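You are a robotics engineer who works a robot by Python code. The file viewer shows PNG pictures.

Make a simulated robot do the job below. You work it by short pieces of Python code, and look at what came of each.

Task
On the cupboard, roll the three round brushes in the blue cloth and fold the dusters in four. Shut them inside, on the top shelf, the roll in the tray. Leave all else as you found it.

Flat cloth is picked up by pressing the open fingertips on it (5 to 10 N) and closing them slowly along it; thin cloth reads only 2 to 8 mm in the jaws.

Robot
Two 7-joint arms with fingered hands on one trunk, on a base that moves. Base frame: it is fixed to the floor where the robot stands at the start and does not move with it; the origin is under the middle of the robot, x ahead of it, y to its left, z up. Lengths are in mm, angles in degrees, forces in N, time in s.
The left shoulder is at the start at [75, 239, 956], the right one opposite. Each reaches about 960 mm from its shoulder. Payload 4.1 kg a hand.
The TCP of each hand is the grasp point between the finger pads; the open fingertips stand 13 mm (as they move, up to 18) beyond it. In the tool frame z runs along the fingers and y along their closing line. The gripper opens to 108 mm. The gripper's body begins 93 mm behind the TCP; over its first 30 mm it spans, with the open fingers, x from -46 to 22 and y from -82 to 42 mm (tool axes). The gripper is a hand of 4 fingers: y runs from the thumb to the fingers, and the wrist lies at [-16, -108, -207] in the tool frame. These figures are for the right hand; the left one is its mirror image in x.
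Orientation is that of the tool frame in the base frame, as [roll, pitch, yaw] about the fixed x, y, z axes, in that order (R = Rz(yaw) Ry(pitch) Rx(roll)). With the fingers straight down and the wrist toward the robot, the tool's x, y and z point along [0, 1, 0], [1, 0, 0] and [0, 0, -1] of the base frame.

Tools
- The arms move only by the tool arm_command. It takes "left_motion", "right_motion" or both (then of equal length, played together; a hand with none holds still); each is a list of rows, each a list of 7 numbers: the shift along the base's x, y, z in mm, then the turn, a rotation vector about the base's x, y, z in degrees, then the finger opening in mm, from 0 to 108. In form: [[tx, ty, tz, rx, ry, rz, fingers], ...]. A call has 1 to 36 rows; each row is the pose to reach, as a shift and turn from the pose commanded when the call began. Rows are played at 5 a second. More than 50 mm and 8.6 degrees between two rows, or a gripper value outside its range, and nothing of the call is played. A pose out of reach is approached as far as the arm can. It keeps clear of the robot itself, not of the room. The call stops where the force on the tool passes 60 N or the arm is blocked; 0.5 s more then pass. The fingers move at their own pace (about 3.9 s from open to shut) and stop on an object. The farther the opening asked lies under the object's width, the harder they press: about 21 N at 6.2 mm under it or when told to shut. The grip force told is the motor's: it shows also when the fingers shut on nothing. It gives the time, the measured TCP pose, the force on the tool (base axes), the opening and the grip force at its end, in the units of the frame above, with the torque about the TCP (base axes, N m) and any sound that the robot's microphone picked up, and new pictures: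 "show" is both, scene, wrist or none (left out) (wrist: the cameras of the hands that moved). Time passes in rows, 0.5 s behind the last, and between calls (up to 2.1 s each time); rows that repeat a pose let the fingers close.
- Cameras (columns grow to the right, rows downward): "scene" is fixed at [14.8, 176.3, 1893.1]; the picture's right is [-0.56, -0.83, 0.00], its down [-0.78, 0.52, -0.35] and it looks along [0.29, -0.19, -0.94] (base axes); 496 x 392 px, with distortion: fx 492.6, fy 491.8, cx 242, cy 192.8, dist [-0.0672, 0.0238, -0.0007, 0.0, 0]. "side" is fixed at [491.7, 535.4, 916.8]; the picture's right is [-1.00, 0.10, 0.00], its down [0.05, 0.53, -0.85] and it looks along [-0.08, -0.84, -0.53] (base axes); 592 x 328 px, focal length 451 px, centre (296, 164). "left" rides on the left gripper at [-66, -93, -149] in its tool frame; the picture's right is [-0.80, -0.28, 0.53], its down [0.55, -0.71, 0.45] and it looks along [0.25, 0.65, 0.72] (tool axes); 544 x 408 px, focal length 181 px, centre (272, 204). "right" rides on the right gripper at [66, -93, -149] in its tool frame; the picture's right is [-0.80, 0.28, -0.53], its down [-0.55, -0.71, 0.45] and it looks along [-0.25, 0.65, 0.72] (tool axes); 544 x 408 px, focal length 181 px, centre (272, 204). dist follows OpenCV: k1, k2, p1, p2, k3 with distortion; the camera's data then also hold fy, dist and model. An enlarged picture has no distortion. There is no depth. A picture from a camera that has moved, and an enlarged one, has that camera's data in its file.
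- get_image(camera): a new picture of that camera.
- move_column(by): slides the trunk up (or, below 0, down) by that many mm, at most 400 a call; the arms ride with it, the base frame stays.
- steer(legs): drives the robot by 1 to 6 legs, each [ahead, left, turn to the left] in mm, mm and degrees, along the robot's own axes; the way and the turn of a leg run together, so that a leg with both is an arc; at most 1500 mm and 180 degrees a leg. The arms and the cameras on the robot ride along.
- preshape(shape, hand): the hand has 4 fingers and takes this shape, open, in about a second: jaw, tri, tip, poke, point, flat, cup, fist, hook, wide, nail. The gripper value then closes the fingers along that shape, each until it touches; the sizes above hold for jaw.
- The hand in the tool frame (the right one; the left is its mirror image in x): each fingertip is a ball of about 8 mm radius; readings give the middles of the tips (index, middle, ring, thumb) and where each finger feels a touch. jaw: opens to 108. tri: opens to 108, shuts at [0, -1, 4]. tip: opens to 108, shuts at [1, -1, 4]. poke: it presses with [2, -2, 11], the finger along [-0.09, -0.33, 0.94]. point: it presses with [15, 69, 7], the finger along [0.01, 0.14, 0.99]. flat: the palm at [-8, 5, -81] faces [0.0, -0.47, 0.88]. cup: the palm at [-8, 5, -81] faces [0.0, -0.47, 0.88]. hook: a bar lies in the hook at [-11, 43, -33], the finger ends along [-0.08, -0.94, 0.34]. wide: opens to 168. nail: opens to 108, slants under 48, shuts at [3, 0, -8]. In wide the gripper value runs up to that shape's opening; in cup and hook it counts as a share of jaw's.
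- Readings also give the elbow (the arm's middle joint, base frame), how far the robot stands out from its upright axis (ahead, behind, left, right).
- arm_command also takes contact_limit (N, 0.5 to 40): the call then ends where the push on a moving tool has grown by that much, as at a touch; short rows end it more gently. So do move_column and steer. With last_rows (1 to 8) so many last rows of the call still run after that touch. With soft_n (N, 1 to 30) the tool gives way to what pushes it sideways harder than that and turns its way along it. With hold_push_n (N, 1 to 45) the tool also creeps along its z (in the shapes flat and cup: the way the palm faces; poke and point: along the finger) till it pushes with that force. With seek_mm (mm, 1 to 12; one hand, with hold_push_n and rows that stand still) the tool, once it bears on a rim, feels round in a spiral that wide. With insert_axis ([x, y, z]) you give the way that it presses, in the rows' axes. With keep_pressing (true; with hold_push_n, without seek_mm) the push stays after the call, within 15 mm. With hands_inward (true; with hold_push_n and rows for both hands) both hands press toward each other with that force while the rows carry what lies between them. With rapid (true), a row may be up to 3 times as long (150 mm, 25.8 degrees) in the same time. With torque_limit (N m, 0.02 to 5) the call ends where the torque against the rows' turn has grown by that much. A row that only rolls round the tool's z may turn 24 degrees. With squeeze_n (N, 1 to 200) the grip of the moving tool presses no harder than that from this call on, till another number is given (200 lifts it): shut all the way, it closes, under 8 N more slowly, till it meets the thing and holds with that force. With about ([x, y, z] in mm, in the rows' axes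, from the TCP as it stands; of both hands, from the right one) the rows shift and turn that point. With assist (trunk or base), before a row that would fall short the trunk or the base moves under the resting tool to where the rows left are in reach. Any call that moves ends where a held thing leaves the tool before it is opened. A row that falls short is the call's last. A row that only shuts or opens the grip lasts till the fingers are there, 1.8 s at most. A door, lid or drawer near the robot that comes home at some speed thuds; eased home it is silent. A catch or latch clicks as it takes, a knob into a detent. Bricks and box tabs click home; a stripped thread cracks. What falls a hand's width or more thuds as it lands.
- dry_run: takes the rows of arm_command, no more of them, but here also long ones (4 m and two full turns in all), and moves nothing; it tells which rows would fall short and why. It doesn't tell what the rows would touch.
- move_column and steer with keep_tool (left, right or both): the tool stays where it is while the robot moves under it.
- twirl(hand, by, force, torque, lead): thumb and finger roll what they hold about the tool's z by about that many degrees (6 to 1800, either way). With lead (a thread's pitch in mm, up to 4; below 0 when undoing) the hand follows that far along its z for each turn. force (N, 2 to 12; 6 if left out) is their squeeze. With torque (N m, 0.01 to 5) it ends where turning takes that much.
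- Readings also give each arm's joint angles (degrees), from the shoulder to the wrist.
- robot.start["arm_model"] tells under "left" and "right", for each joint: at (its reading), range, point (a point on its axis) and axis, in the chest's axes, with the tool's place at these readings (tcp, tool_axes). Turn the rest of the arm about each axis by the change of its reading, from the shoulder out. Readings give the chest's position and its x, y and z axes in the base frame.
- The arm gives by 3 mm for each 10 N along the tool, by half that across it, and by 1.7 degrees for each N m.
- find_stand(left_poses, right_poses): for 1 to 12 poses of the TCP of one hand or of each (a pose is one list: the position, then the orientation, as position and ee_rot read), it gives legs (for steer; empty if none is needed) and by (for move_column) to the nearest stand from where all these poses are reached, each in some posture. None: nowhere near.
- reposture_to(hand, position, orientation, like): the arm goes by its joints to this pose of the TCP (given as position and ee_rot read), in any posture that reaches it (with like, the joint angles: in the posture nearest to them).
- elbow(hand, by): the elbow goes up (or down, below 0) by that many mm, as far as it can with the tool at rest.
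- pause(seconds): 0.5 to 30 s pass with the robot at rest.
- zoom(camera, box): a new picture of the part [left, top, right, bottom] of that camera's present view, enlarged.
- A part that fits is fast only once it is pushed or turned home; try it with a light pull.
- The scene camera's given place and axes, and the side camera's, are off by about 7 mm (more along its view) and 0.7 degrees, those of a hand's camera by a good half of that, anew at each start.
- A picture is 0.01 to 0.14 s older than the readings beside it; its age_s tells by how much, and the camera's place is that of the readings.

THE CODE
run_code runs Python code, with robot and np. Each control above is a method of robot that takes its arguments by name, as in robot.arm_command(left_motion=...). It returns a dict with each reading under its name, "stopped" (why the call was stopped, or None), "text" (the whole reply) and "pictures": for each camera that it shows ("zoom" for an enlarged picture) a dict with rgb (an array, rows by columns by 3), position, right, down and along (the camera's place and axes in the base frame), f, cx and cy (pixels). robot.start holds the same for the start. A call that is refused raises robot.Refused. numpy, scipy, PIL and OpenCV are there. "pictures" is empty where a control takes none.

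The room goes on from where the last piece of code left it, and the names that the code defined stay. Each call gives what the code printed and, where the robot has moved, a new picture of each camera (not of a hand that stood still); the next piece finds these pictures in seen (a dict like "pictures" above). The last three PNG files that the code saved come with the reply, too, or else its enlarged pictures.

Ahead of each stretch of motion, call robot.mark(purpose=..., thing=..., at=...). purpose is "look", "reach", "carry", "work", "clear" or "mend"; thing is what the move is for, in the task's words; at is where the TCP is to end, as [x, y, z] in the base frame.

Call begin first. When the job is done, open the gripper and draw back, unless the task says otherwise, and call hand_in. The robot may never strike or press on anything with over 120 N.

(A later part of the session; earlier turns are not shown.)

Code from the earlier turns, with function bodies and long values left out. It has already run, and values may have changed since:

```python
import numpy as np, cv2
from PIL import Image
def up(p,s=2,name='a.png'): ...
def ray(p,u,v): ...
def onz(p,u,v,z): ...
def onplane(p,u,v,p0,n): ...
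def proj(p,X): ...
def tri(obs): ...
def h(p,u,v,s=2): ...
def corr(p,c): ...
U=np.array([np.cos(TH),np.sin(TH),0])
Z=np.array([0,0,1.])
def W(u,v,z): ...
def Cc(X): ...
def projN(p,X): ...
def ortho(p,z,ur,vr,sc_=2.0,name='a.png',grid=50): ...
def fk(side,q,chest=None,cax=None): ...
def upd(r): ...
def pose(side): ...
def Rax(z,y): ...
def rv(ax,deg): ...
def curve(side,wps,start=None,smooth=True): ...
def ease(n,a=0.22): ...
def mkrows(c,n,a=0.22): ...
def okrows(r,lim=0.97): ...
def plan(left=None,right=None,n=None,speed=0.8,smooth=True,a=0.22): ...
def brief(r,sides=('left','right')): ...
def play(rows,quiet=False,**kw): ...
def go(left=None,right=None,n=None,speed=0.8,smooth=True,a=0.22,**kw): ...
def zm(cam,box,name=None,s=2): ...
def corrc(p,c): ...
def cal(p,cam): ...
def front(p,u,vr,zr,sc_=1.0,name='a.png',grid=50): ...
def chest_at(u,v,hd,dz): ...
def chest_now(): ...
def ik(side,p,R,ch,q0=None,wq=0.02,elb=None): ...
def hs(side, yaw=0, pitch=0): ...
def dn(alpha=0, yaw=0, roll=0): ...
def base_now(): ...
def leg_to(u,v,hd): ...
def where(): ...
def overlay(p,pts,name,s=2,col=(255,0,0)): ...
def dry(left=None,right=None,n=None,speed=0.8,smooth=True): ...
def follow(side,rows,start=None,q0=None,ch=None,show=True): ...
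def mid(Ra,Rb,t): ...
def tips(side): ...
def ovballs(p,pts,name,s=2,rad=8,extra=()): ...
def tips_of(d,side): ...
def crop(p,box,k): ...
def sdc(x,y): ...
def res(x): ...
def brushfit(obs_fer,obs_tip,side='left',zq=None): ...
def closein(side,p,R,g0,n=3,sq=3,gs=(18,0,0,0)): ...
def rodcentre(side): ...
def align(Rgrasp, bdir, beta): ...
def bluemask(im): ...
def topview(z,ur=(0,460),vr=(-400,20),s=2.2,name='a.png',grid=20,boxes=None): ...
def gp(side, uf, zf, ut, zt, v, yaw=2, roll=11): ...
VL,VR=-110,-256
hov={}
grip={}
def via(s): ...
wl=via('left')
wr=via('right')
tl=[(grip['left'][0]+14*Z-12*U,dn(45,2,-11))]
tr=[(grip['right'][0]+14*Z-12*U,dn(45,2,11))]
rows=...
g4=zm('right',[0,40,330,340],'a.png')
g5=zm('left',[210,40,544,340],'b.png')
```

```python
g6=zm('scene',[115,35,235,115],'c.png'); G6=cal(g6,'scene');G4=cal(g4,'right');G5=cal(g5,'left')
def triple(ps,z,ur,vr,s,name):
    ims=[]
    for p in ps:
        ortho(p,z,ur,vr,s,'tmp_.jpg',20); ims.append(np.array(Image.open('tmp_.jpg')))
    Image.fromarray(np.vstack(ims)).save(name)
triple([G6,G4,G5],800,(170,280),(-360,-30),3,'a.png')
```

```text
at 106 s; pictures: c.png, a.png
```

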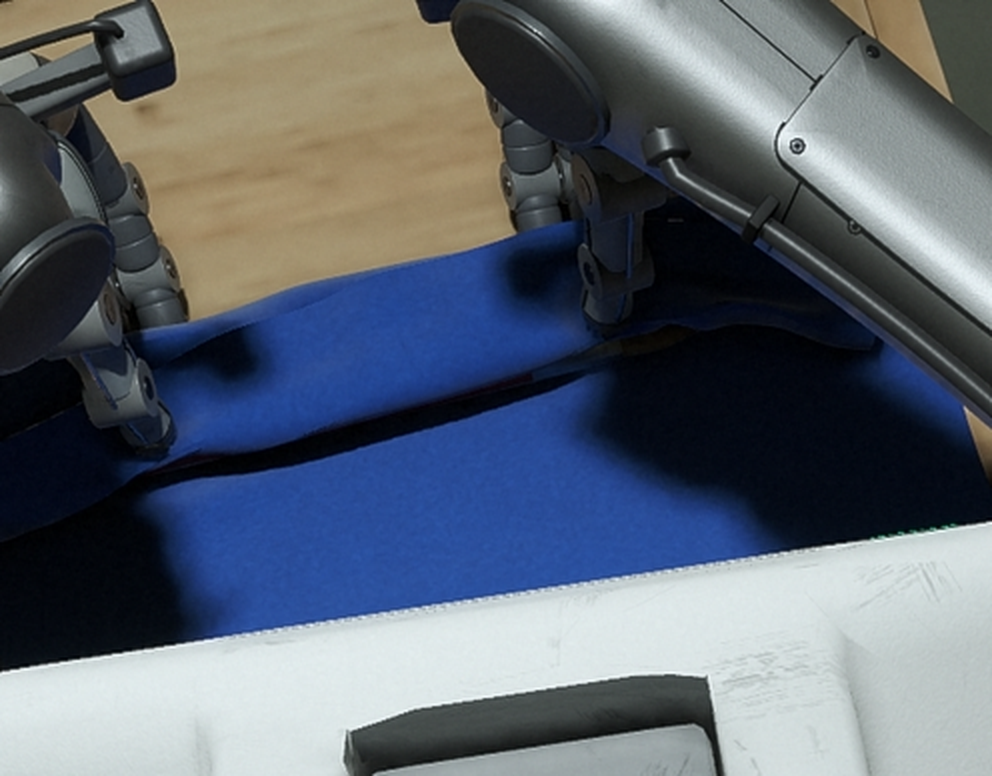

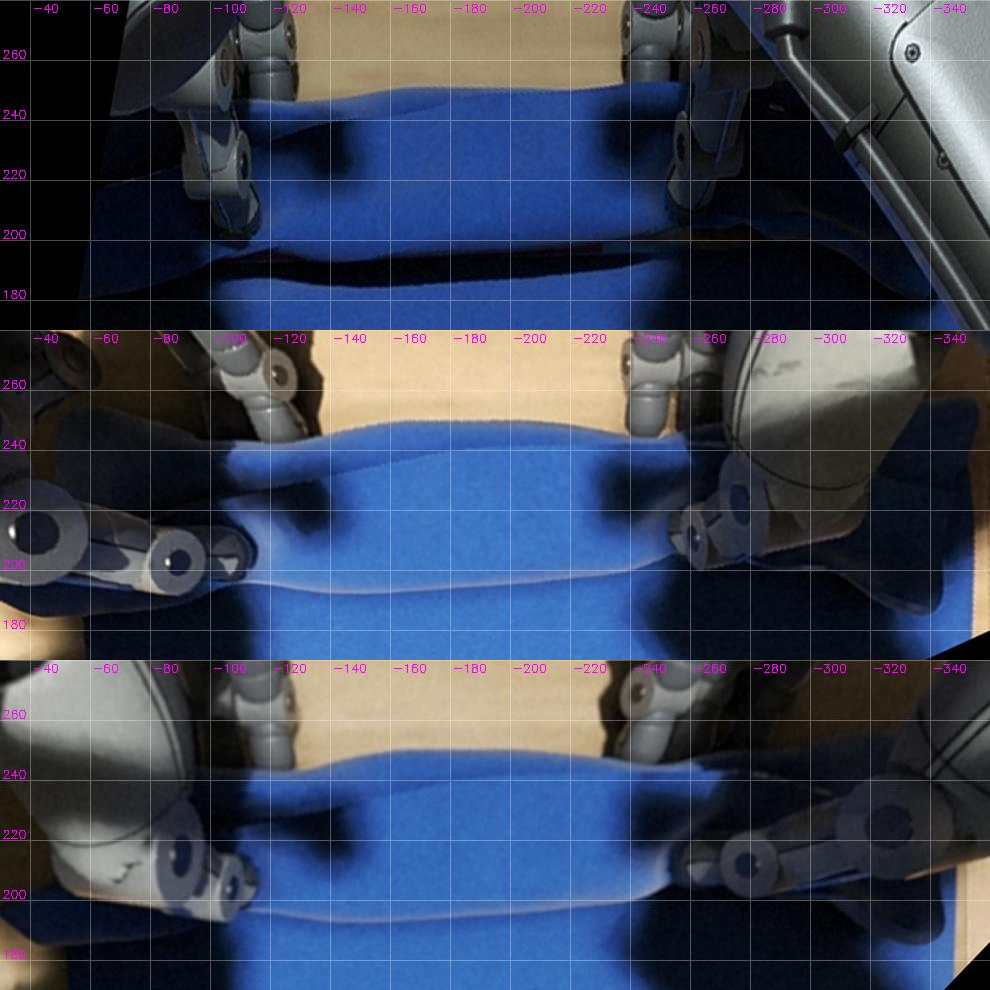

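```python
KF=[(245,803,196,806),(236,816,189,799.5),(223,825.5,186,794.5)]
def kfs(K,side,d,v,g=None):
    o=[]
    for k in K:
        p,R,gg=gp(side,k[0]+d,k[1],k[2]+d,k[3],v); o.append((p,R,gg if g is None else g))
    return o
wl=kfs(KF,'left',0,VL,28); wr=kfs(KF,'right',5,VR,28)
if dry(left=wl,right=wr,n=14):
    robot.mark(purpose='work',thing='blue cloth',at=wl[-1][0].round().tolist())
    r=go(left=wl,right=wr,n=14,squeeze_n=5)
    print([Cc(t) for t in tips('left')],[Cc(t) for t in tips('right')])
    g4=zm('right',[0,40,330,340],'a.png'); g5=zm('left',[210,40,544,340],'b.png'); g6=zm('scene',[100,25,255,120],'c.png')
```

```text
14 rows: every row is in reach
t 109.0 stopped None
left C [ 200.9 -109.   811.1] rot [140.0, 10.7, 72.2] F [-0.7, 0.8, 3.5] w 24.1 gf 0.3 q [17.4, 26.1, -57.3, 96.4, -50.8, -57.7, 100.9] elb [-213.6  185.   898. ]
right C [ 206.3 -256.3  810.9] rot [140.3, -11.3, 72.0] F [1.5, -1.3, 1.8] w 28.4 gf 0.2 q [7.0, 11.8, -39.1, 94.2, -53.4, -39.1, 82.1] elb [-280.6 -487.9  858. ]
  | left joints allow a turn about the tool's z of: [310.0, -30.0]
  | right joints allow a turn about the tool's z of: [30.0, -270.0]
  | stops so far: 1
[array([ 218.6, -116. ,  822.9]), array([220. , -96.2, 817.8]), array([155. , -76.1, 847. ]), array([ 188.3, -111.3,  796.6])] [array([ 226.1, -248.3,  822.9]), array([ 227. , -267.5,  819.4]), array([ 225.1, -286.4,  819.8]), array([ 190.9, -255.1,  795.2])]
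at 109 s; pictures: scene, right, left, side, a.png, b.png, c.png
```

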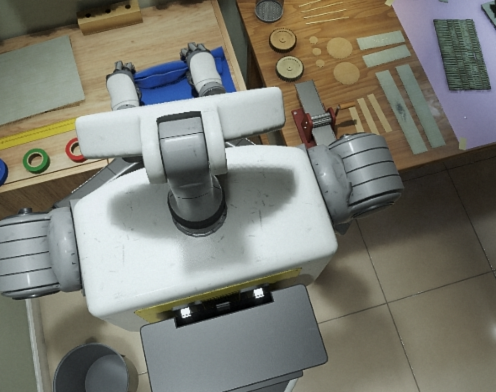

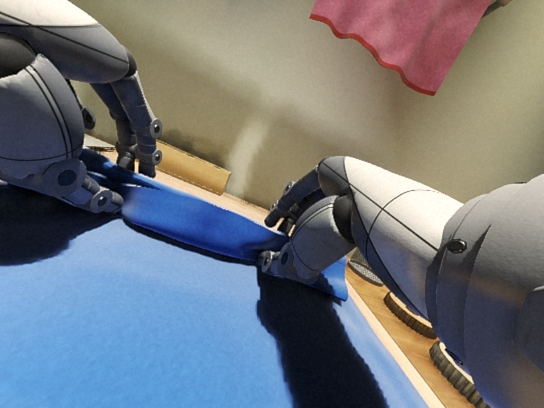

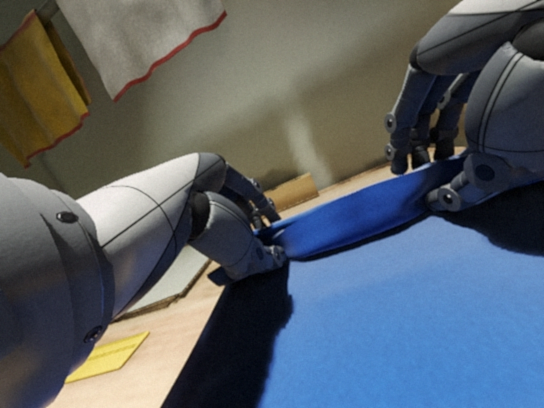

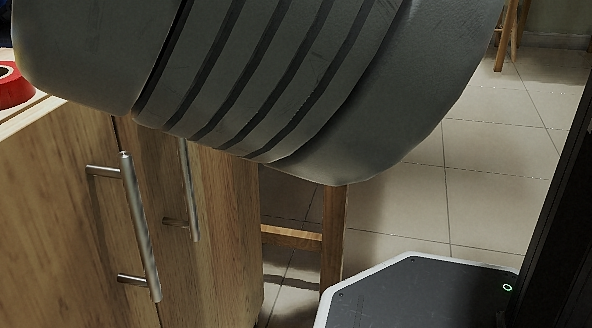

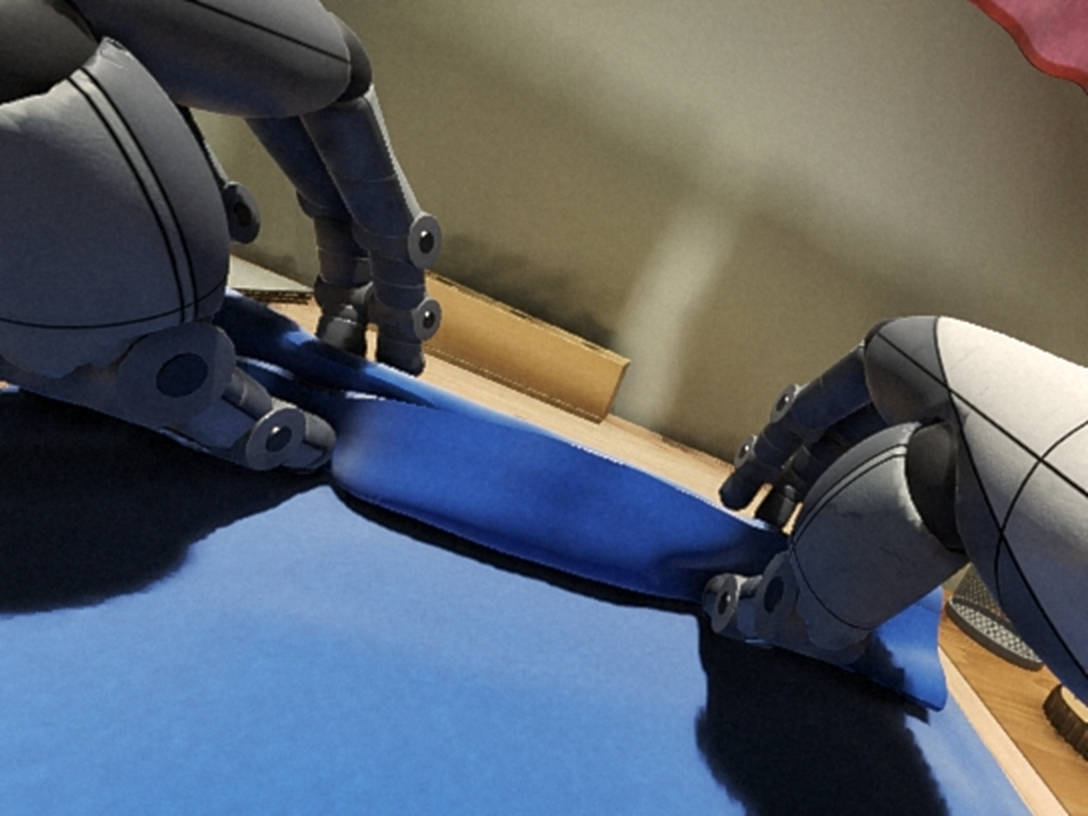

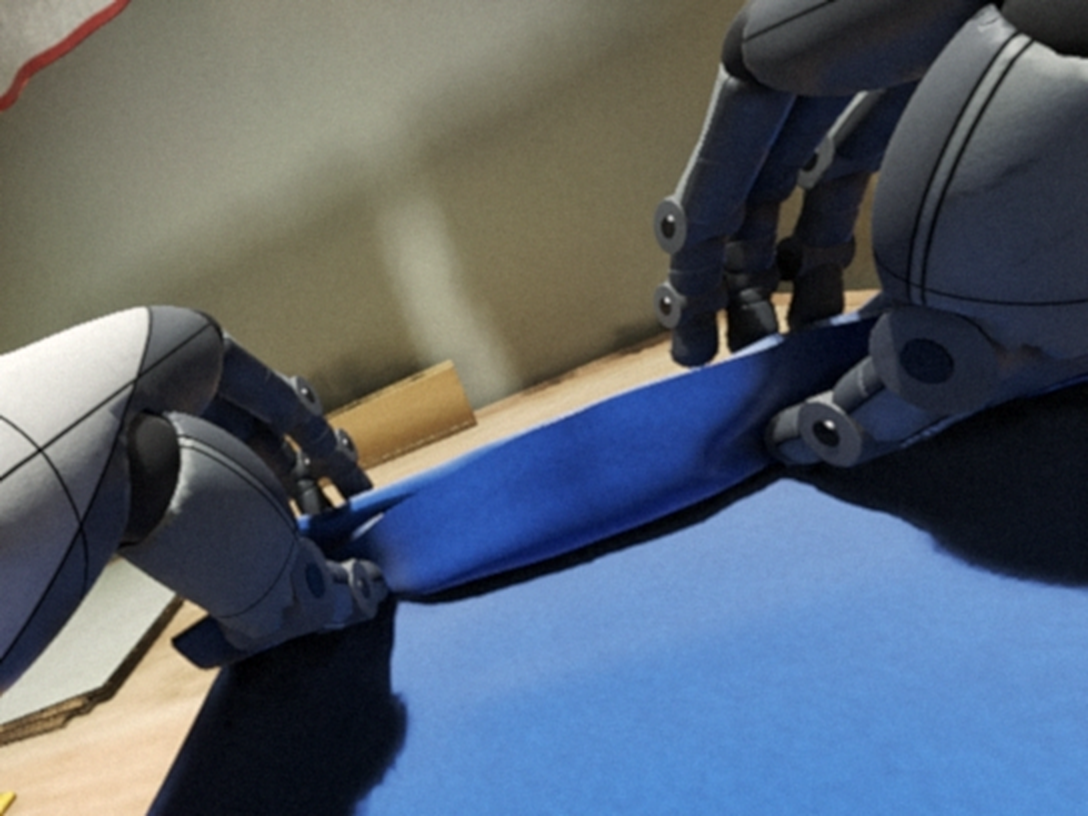

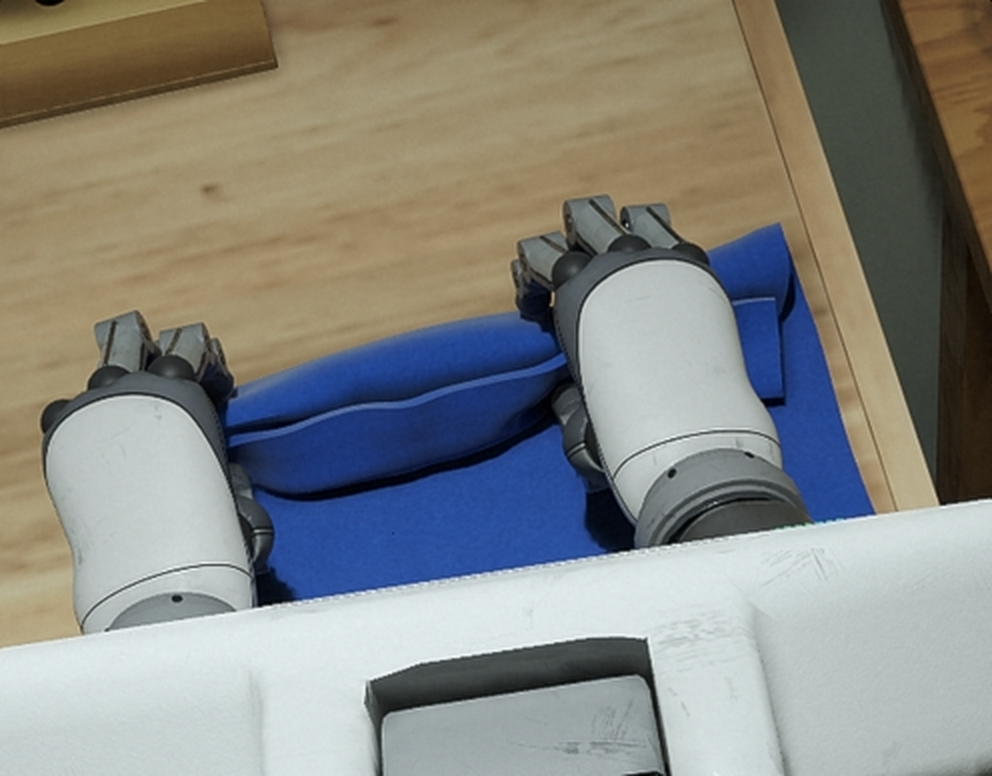

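```python
G6=cal(g6,'scene');G4=cal(g4,'right');G5=cal(g5,'left')
ortho(G6,800,(130,290),(-390,-20),2.8,'a.png',20);
# epipolar matching of outline curves between two views
def curvetri(pa,ca,pb,cb,s=2):
    cb=np.array(cb,float); t=np.linspace(0,1,400); d=np.r_[0,np.cumsum(np.linalg.norm(np.diff(cb,axis=0),axis=1))]; d/=d[-1]
    B=np.c_[np.interp(t,d,cb[:,0]),np.interp(t,d,cb[:,1])]
    for a in ca:
        best=min((tri([h(pa,*a,s),h(pb,*b,s)]) for b in B),key=lambda x:x[1][0]); print('  ',Cc(best[0]),best[1][0])
print('hem edge'); curvetri(G6,[(270,430),(330,408),(400,401),(460,383),(520,370)],G4,[(345,397),(420,407),(500,422),(580,446),(640,468),(700,500),(750,522),(790,536)])
print('hem edge L'); curvetri(G6,[(270,430),(330,408),(400,401),(460,383),(520,370)],G5,[(355,535),(380,515),(430,490),(500,447),(560,418),(640,384),(720,358),(780,338)])
print('crease'); curvetri(G6,[(280,493),(350,487),(420,468),(490,443)],G4,[(335,480),(380,508),(470,542),(560,572),(650,594),(700,595)])
print('rear'); curvetri(G6,[(280,375),(350,350),(420,329),(490,314)],G4,[(380,365),(460,402),(520,425),(580,446)])
```

```text
hem edge
   [ 194.7 -132.9  816.6] 0.0
   [ 194.4 -158.5  822.6] 0.1
   [ 186.4 -186.5  828.2] 0.1
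   [ 188.7 -211.6  828.1] 0.1
   [ 190.7 -236.7  825.1] 0.0
hem edge L
   [ 194.9 -133.   816.3] 0.1
   [ 196.8 -158.5  819.4] 0.1
   [ 187.7 -186.6  826.5] 0.0
   [ 189.3 -211.8  827.2] 0.0
   [ 190.  -236.6  826.1] 0.0
crease
   [ 182.1 -129.8  790.7] 0.0
   [ 178.4 -158.1  789.5] 0.0
   [ 181.  -187.8  787.9] 0.1
   [ 185.6 -218.5  787.7] 0.0
rear
   [ 219.8 -141.8  816.4] 0.0
   [ 225.  -171.9  815.6] 0.0
   [ 223.4 -193.1  818.3] 8.7
   [ 213.9 -208.2  824.8] 23.0
at 109 s; pictures: a.png
```

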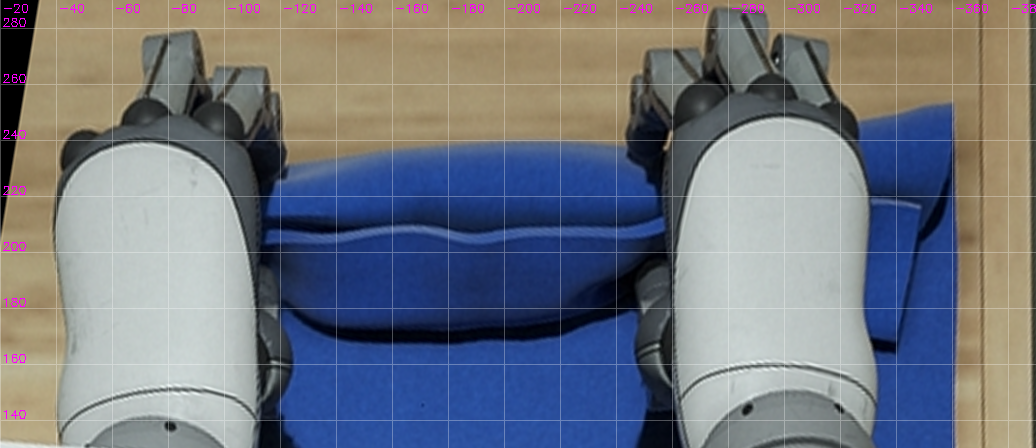

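```python
def thumbpose(side,ut,zt,v,al,g,roll=11,yaw=2):
    R=dn(al,yaw,-roll if side=='left' else roll); t=np.array([(2.0 if side=='left' else -2.0)*min(1,g/50),-(g/2+8),2.7])
    return W(ut,v,zt)-R.apply(t),R,g
wl=[thumbpose('left',187,795,-111,38,40),thumbpose('left',194,794.3,-111,35,52),thumbpose('left',228,794.3,-111,33,56)]
wr=[thumbpose('right',190,794.8,-256,38,42),thumbpose('right',197,794.3,-256,35,52),thumbpose('right',231,794.3,-256,33,56)]
if dry(left=wl,right=wr,n=14):
    robot.mark(purpose='work',thing='blue cloth',at=wl[-1][0].round().tolist())
    rows=plan(left=wl,right=wr,n=14,a=0.05)
    r=play(rows)
    print([Cc(t) for t in tips('left')],[Cc(t) for t in tips('right')])
    g4=zm('right',[0,40,350,340],'a.png'); g5=zm('left',[190,40,544,340],'b.png'); g6=zm('scene',[100,15,255,115],'c.png')
```

```text
14 rows: every row is in reach
t 112.2 stopped None
left C [ 256.8 -107.7  816.4] rot [147.3, 10.9, 72.4] F [-1.9, 2.5, 3.8] w 55.4 gf 0.0 q [24.8, 25.9, -55.4, 93.2, -34.1, -56.0, 93.2] elb [-165.4  178.   918. ]
right C [ 259.8 -257.   817.1] rot [146.6, -10.9, 72.0] F [-0.2, 1.4, 2.4] w 55.4 gf 0.1 q [16.3, 12.9, -39.2, 91.0, -35.8, -43.8, 72.5] elb [-216.9 -490.4  876. ]
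  | left joints allow a turn about the tool's z of: [360.0, -30.0]
  | right joints allow a turn about the tool's z of: [30.0, -350.0]
  | stops so far: 1
[array([ 288.1, -113.5,  832.8]), array([289. , -94.8, 829.7]), array([216.8, -73.3, 857.2]), array([ 228.7, -108.8,  793.4])] [array([ 291.4, -249.9,  833.8]), array([ 291.9, -268.4,  830.4]), array([ 291.1, -286.7,  831.2]), array([ 230.6, -256.6,  795.7])]
at 112 s; pictures: scene, right, left, side, a.png, b.png, c.png
```

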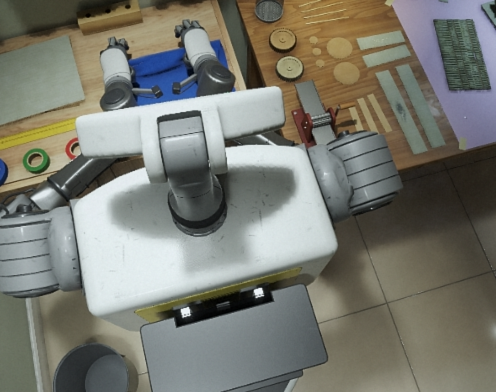

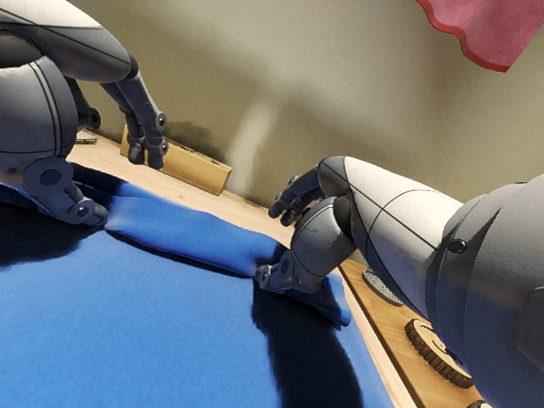

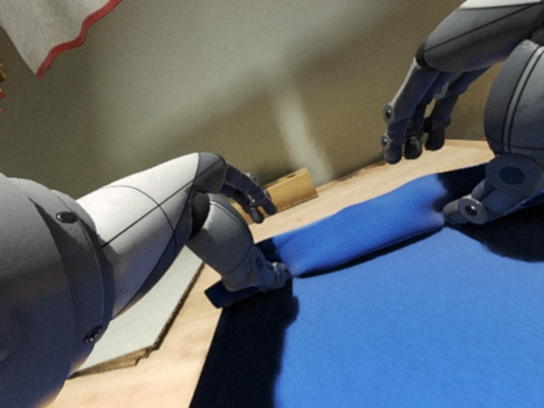

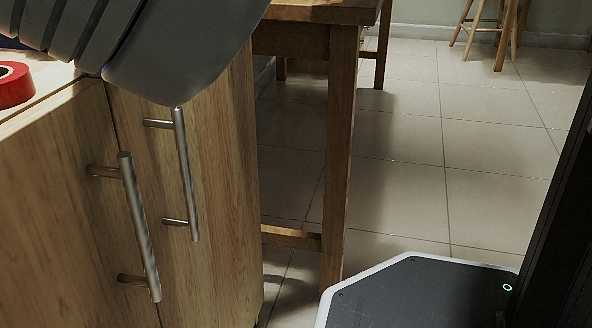

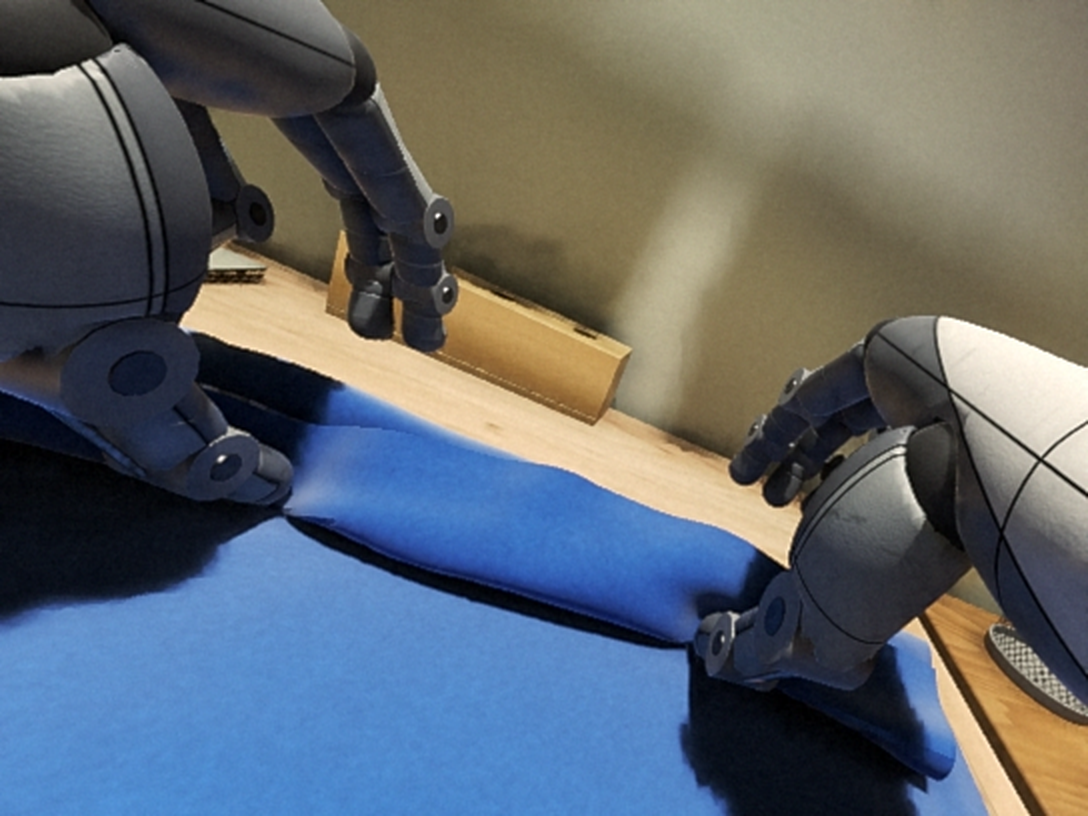

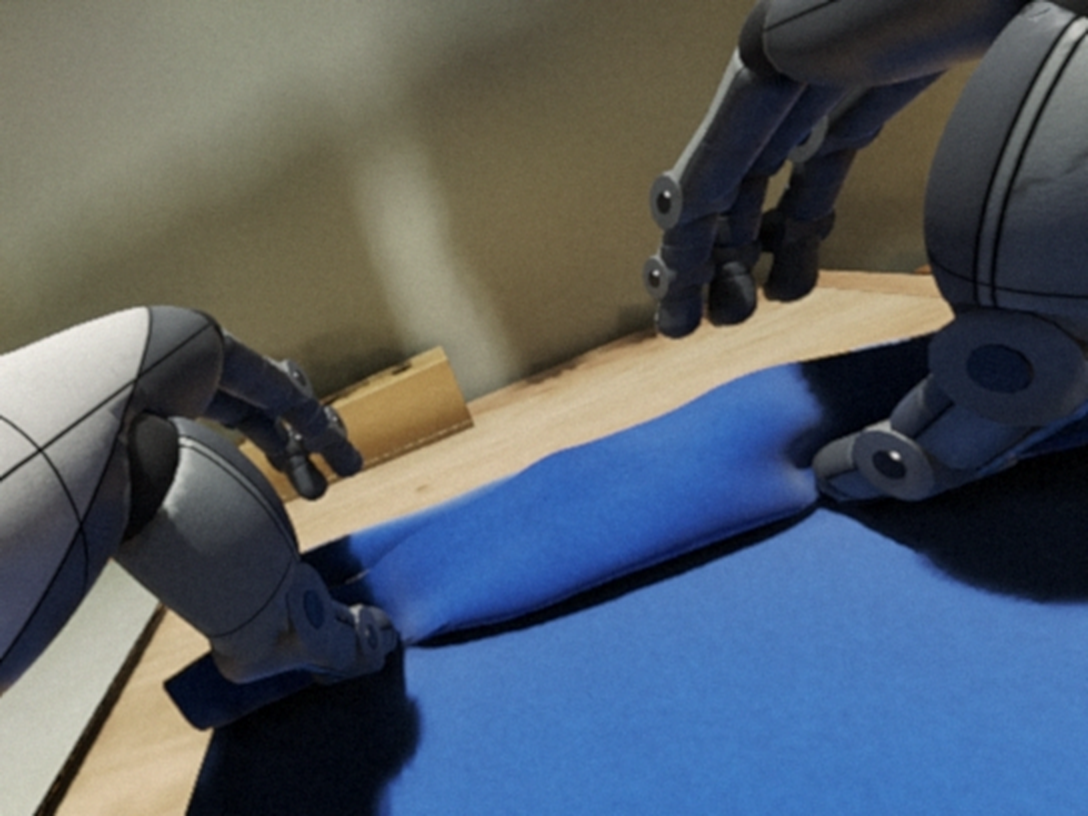

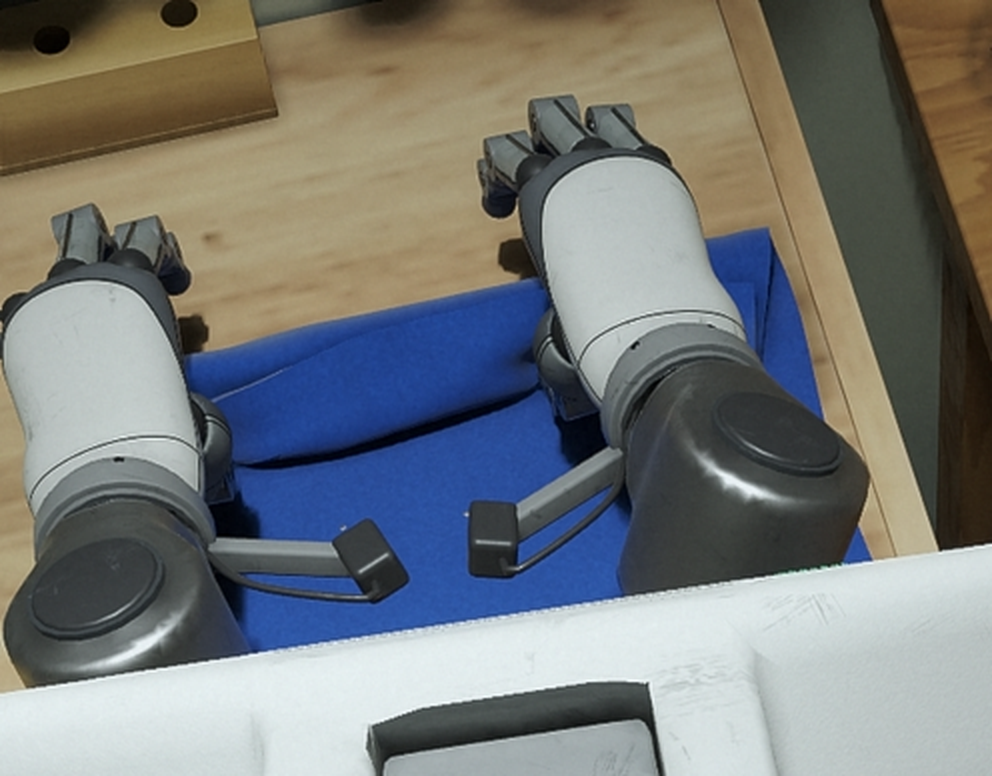

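```python
def back(s,d,up):
    p,R=pose(s); return p-U*d+Z*up
RLp=dn(1,2,-4); RRp=dn(1.5,2,6)
wl=[(back('left',16,3),None,54),(back('left',50,22),mid(pose('left')[1],RLp,0.3),50),(W(112,-95,835),RLp,46)]
wr=[(back('right',16,3),None,54),(back('right',50,22),mid(pose('right')[1],RRp,0.3),50),(W(118,-310,835),RRp,46)]
if dry(left=wl,right=wr):
    robot.mark(purpose='reach',thing='blue cloth',at=W(105,-95,795).round().tolist())
    r=go(left=wl,right=wr,speed=0.7)
    g4=zm('right',[0,60,350,408],'a.png'); g5=zm('left',[190,60,544,408])
    triple([cal(g4,'right'),cal(g5,'left')],784,(20,300),(-400,-10),2.0,'b.png')
    g6=zm('scene',[100,15,255,115],'c.png')
```

```text
6 rows: every row is in reach
t 114.1 stopped None
left C [112.1 -95.  834.8] rot [178.7, 4.2, 72.1] F [-0.1, 0.5, 1.6] w 45.9 gf 0.0 q [25.6, 32.0, -55.6, 123.5, 4.4, -90.3, 72.2] elb [-162.5  214.2  938. ]
right C [ 117.9 -311.   834.2] rot [178.6, -6.0, 72.1] F [1.6, -2.1, 0.8] w 47.2 gf 0.2 q [15.8, 24.1, -40.3, 122.9, 3.9, -86.9, 51.7] elb [-220.4 -563.   894. ]
  | left joints allow a turn about the tool's z of: [280.0, -50.0]
  | right joints allow a turn about the tool's z of: [50.0, -260.0]
  | stops so far: 1
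at 114 s; pictures: scene, right, left, side, a.png, b.png, c.png
```

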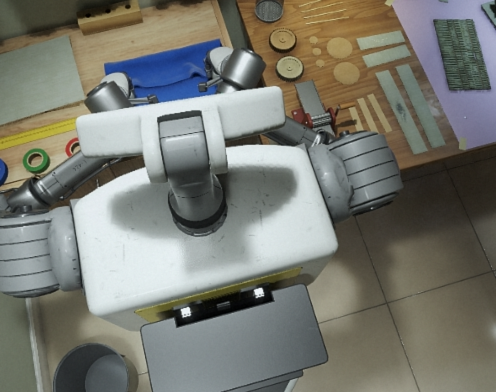

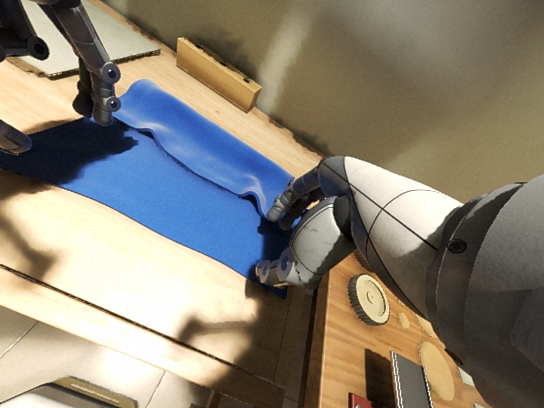

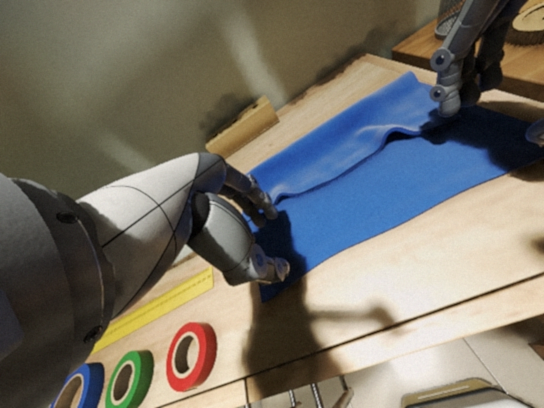

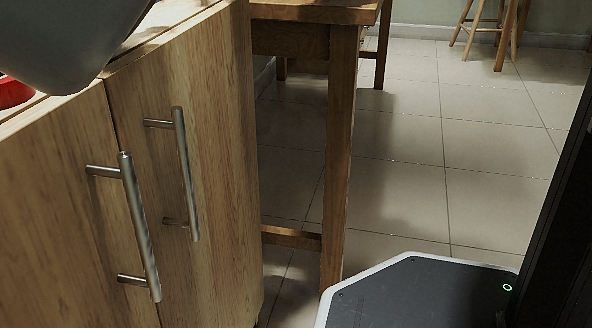

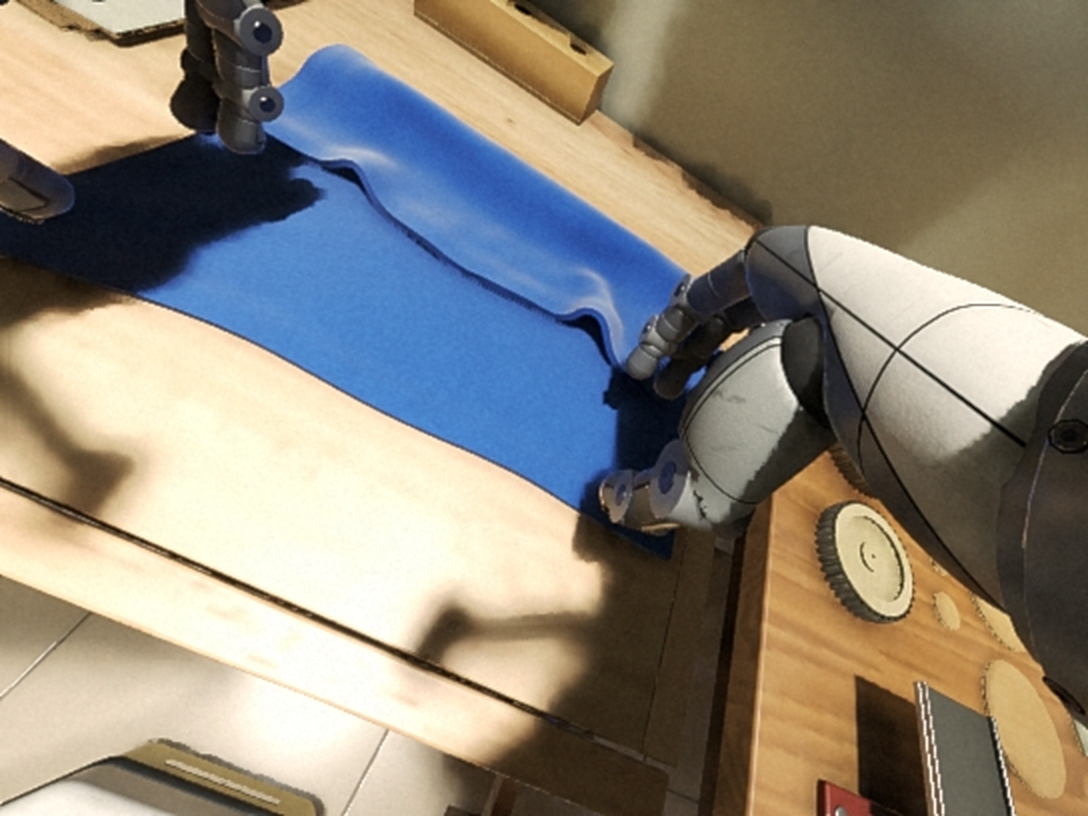

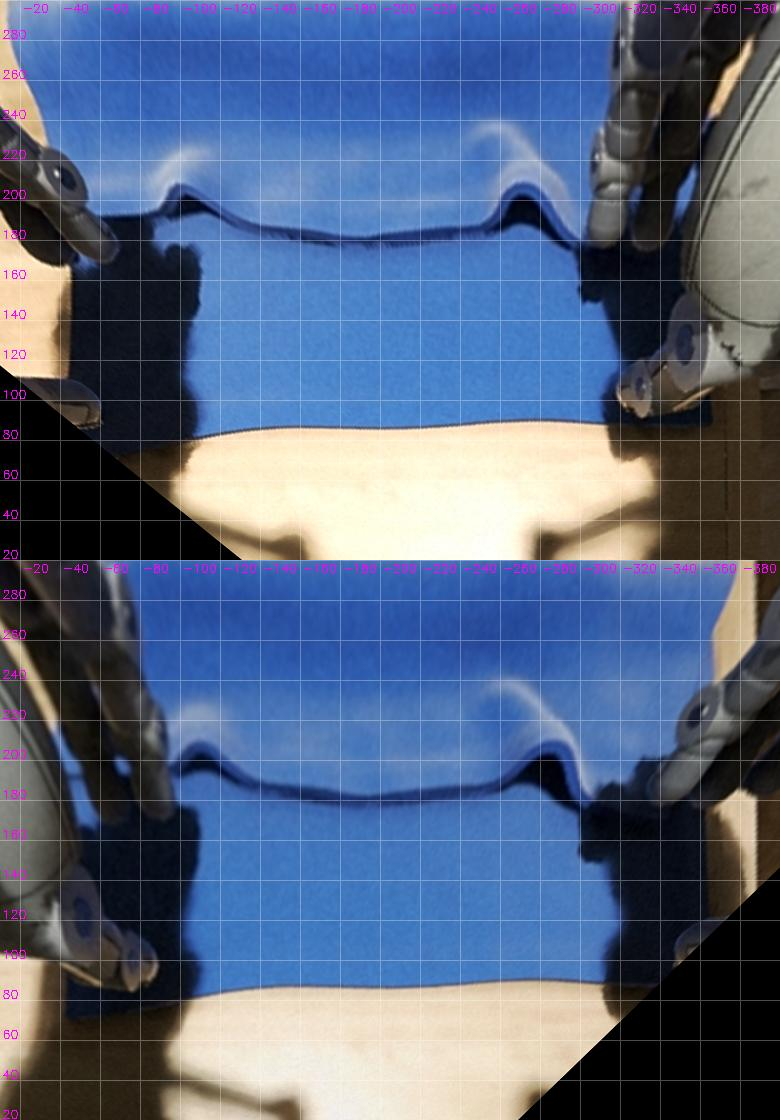

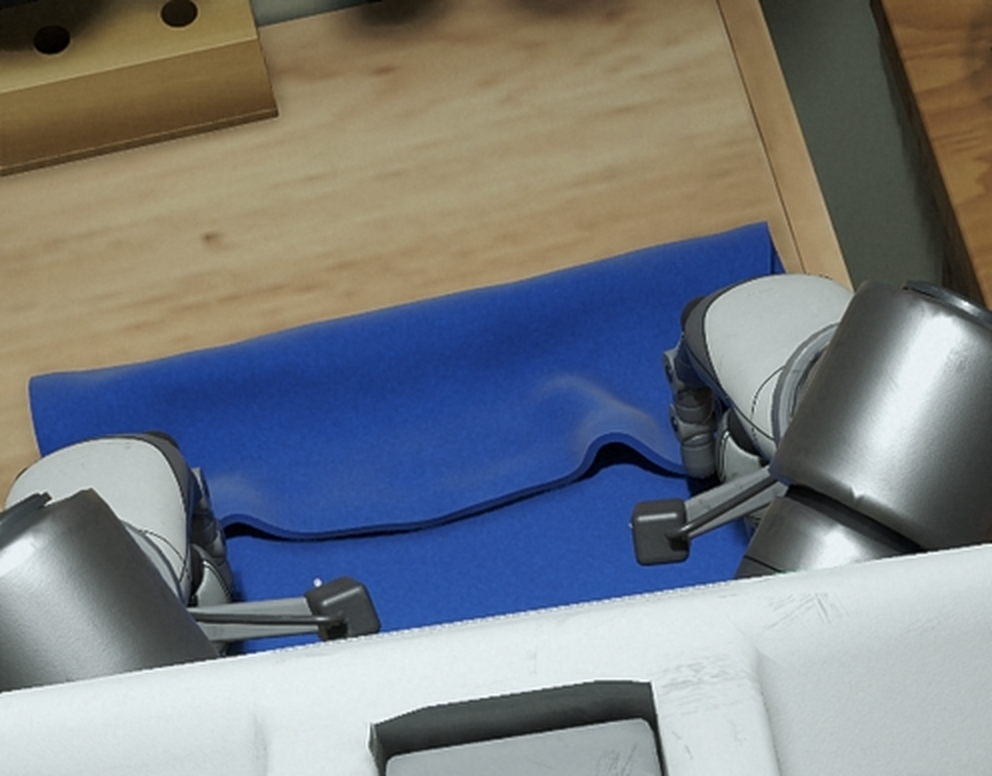

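```python
def zoom_on(cam,pts,pad=6):
    p=cal(robot.get_image(camera=cam)['pictures'][cam],cam); q=np.array([proj(p,X) for X in pts]); H,Wd=p['rgb'].shape[:2]
    b=[max(0,q[:,0].min()-pad),max(0,q[:,1].min()-pad),min(Wd,q[:,0].max()+pad),min(H,q[:,1].max()+pad)]
    return cal(zm(cam,b),cam)
def sweep(ps,ur,vr,zr,s=2.0,win=(3,14),dz=1.0):
    zs=np.arange(zr[0],zr[1],dz); sc_=[]
    for z in zs:
        I=[]
        for p in ps:
            g=ortho(p,z,ur,vr,s,None,0).astype(np.float32).sum(2); g=np.log(g+20); g=cv2.GaussianBlur(g,(0,0),0.7*s)-cv2.GaussianBlur(g,(0,0),2.5*s); I.append(g)
        f=lambda a: cv2.GaussianBlur(a,(0,0),sigmaX=win[1]*s,sigmaY=win[0]*s)
        I=[a/np.sqrt(cv2.GaussianBlur(a*a,(0,0),2*s)+1e-7) for a in I]
        t=0;n=0
        for i in range(len(I)):
            for j in range(i): t=t+f(I[i]*I[j])/np.sqrt(f(I[i]**2)*f(I[j]**2)+1e-9); n+=1
        sc_.append(t/n)
    return zs,np.array(sc_)
def profile(ur,vr,zr,cams=('left','right'),name='a.png',win=(2.5,14)):
    pts=[W(u,v,z) for u in ur for v in vr for z in zr]; ps=[zoom_on(c,pts) for c in cams]
    zs,S=sweep(ps,ur,vr,zr,win=win); n=S.shape[2]; rows=[]
    for j in (n//5,n//2,4*n//5):
        im=np.clip(S[::-1,::-1,j]*400,0,255).astype(np.uint8); im=cv2.cvtColor(cv2.resize(im,(im.shape[1]*3,im.shape[0]*6)),cv2.COLOR_GRAY2RGB)
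        for u in range(int(np.ceil(ur[0]/20))*20,ur[1],20): x=(u-ur[0])*6; cv2.line(im,(x,0),(x,im.shape[0]),(60,90,160),1); cv2.putText(im,str(u),(x+2,12),0,0.45,(255,255,0),1)
        for z in range(int(np.ceil(zr[0]/10))*10,zr[1],10): y=(zr[1]-z)*6-3; cv2.line(im,(0,y),(im.shape[1],y),(60,90,160),1); cv2.putText(im,str(z),(2,y-2),0,0.45,(255,255,0),1)
        cv2.putText(im,'v=%d'%(vr[1]-j/2),(im.shape[1]-80,30),0,0.5,(0,255,0),1); rows.append(im)
    Image.fromarray(np.vstack(rows)).save(name); return ps
ps=profile((140,300),(-270,-120),(775,830)); up(ps[0],2,'b.png')
```

```text
at 114 s; pictures: a.png, b.png
```

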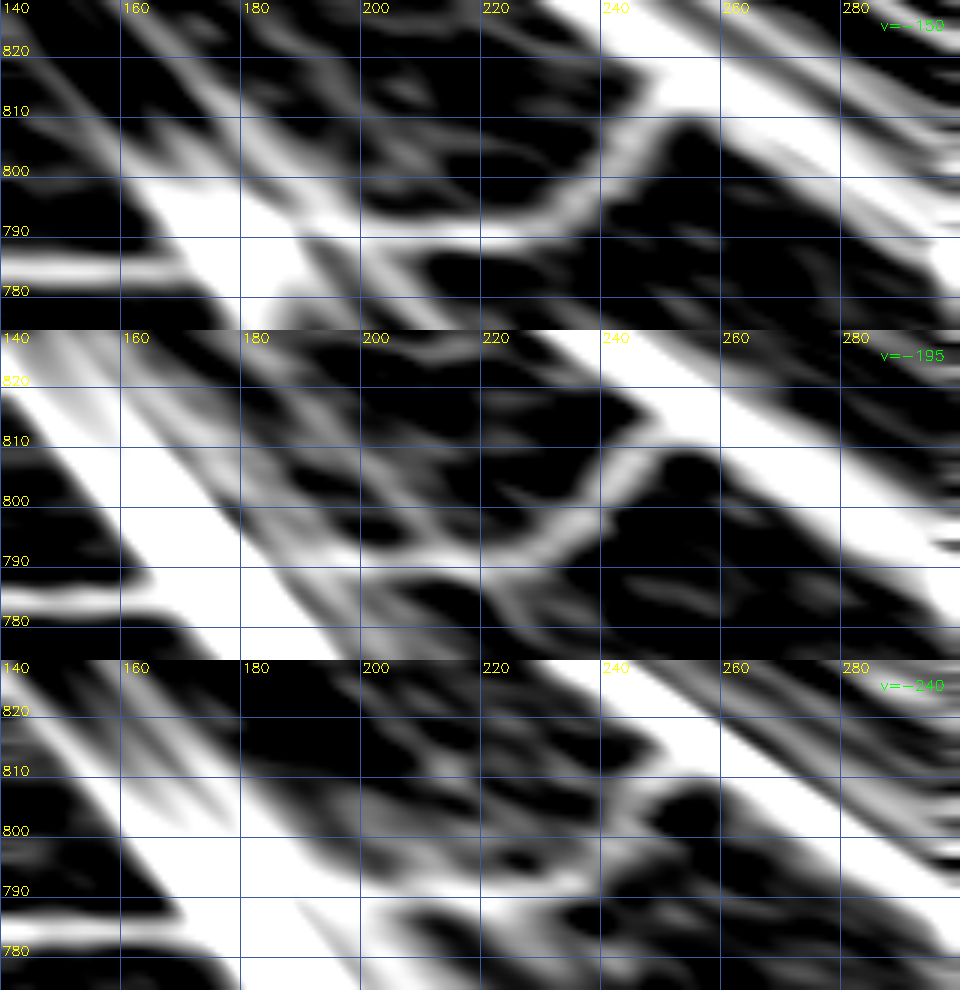

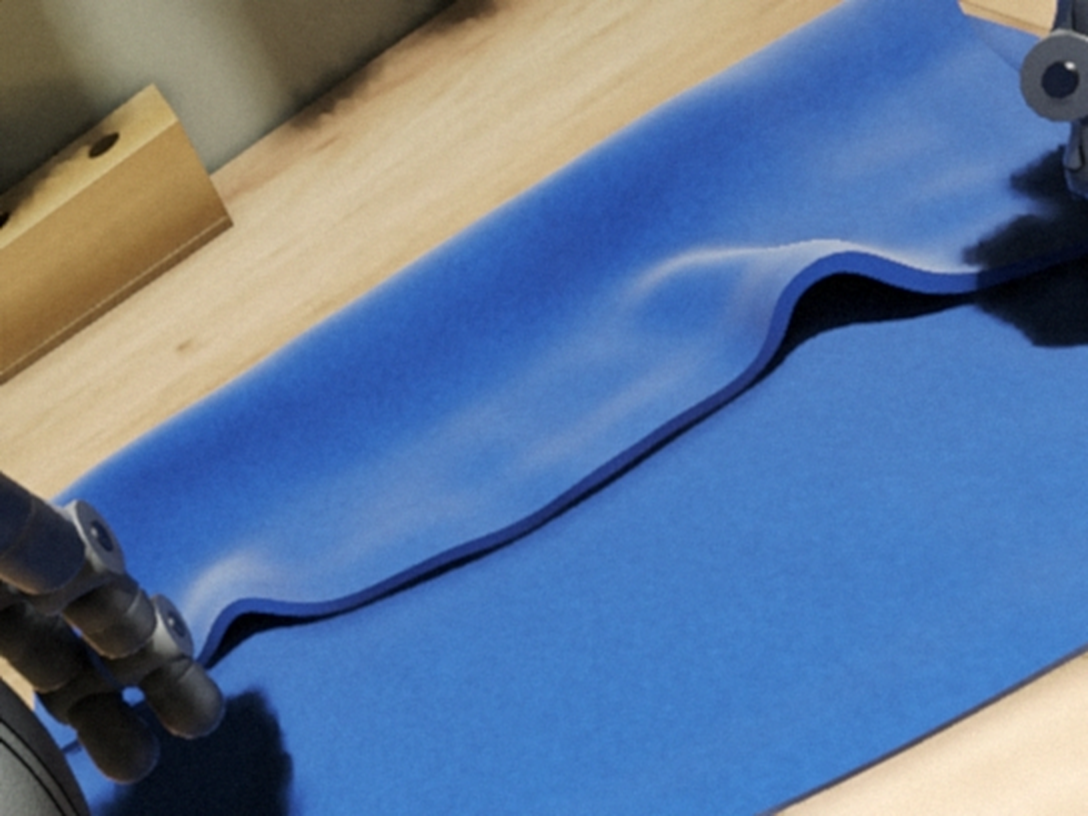

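```python
RL0=dn(0,1,-10); RR0=dn(0,1,10)
wl=[(W(180,-105,845),mid(pose('left')[1],RL0,0.6),20),(W(236,-112,838),RL0,4),(W(237,-112,828),RL0,4)]
wr=[(W(185,-275,845),mid(pose('right')[1],RR0,0.6),20),(W(237,-254,838),RR0,4),(W(238,-254,828),RR0,4)]
if dry(left=wl+[(W(340,-112,815),RL0)],right=wr+[(W(340,-254,815),RR0)]):
    robot.mark(purpose='reach',thing='blue cloth',at=W(237,-112,824).round().tolist())
    r=go(left=wl,right=wr,n=9)
    robot.mark(purpose='work',thing='blue cloth',at=W(290,-112,820).round().tolist())
    d=[0,0,0,0]+list(np.arange(1,12)*4.6)
    rows=np.array([np.r_[U*x+Z*(-2 if i==0 else -4),0,0,0,4] for i,x in enumerate(d)])
    r=play({'left':rows,'right':rows},hold_push_n=4)
    print([Cc(t) for t in tips('left')],[Cc(t) for t in tips('right')])
    g4=zm('right',[0,40,350,340],'a.png'); g6=zm('scene',[100,5,255,115],'c.png')
```

```text
8 rows: every row is in reach
t 116.3 stopped None
left C [ 237.5 -111.9  827.6] rot [-179.8, 10.0, 71.0] F [-0.2, -0.9, 2.0] w 4.6 gf 0.1 q [35.3, 28.3, -49.3, 102.3, 17.0, -74.8, 66.4] elb [-101.9  181.9  963. ]
right C [ 238.4 -253.3  828.1] rot [-179.8, -10.1, 71.2] F [-0.3, -2.0, 2.8] w 6.9 gf 4.6 q [30.0, 15.9, -37.2, 99.3, 10.9, -78.7, 51.1] elb [-129.1 -498.   920. ]
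  | left joints allow a turn about the tool's z of: [220.0, -40.0]
  | right joints allow a turn about the tool's z of: [30.0, -220.0]
  | stops so far: 1
t 119.7 stopped None
left C [ 288.4 -112.7  818.6] rot [-179.8, 10.0, 71.0] F [-0.3, 1.8, 1.1] w 4.3 gf 0.1 q [39.7, 25.7, -48.6, 91.2, 19.7, -69.1, 63.1] elb [-77.  160.1 976. ]
right C [ 289.7 -253.3  821.7] rot [-179.7, -10.1, 71.1] F [-0.4, -1.2, 1.6] w 4.0 gf 0.1 q [35.4, 14.7, -35.9, 88.2, 13.8, -73.1, 48.8] elb [ -98.2 -483.6  940. ]
  | left joints allow a turn about the tool's z of: [120.0, -40.0]
  | right joints allow a turn about the tool's z of: [30.0, -110.0]
  | stops so far: 1
[array([ 298.8, -122. ,  815.6]), array([ 297.8, -102.8,  812.5]), array([280.8, -75.1, 873.2]), array([ 278.2, -114. ,  815.3])] [array([ 299.5, -244.3,  818.7]), array([ 299.9, -262.1,  816.9]), array([ 299.7, -280.8,  816.7]), array([ 279.1, -251.4,  819.9])]
at 120 s; pictures: scene, right, left, side, a.png, c.png
```

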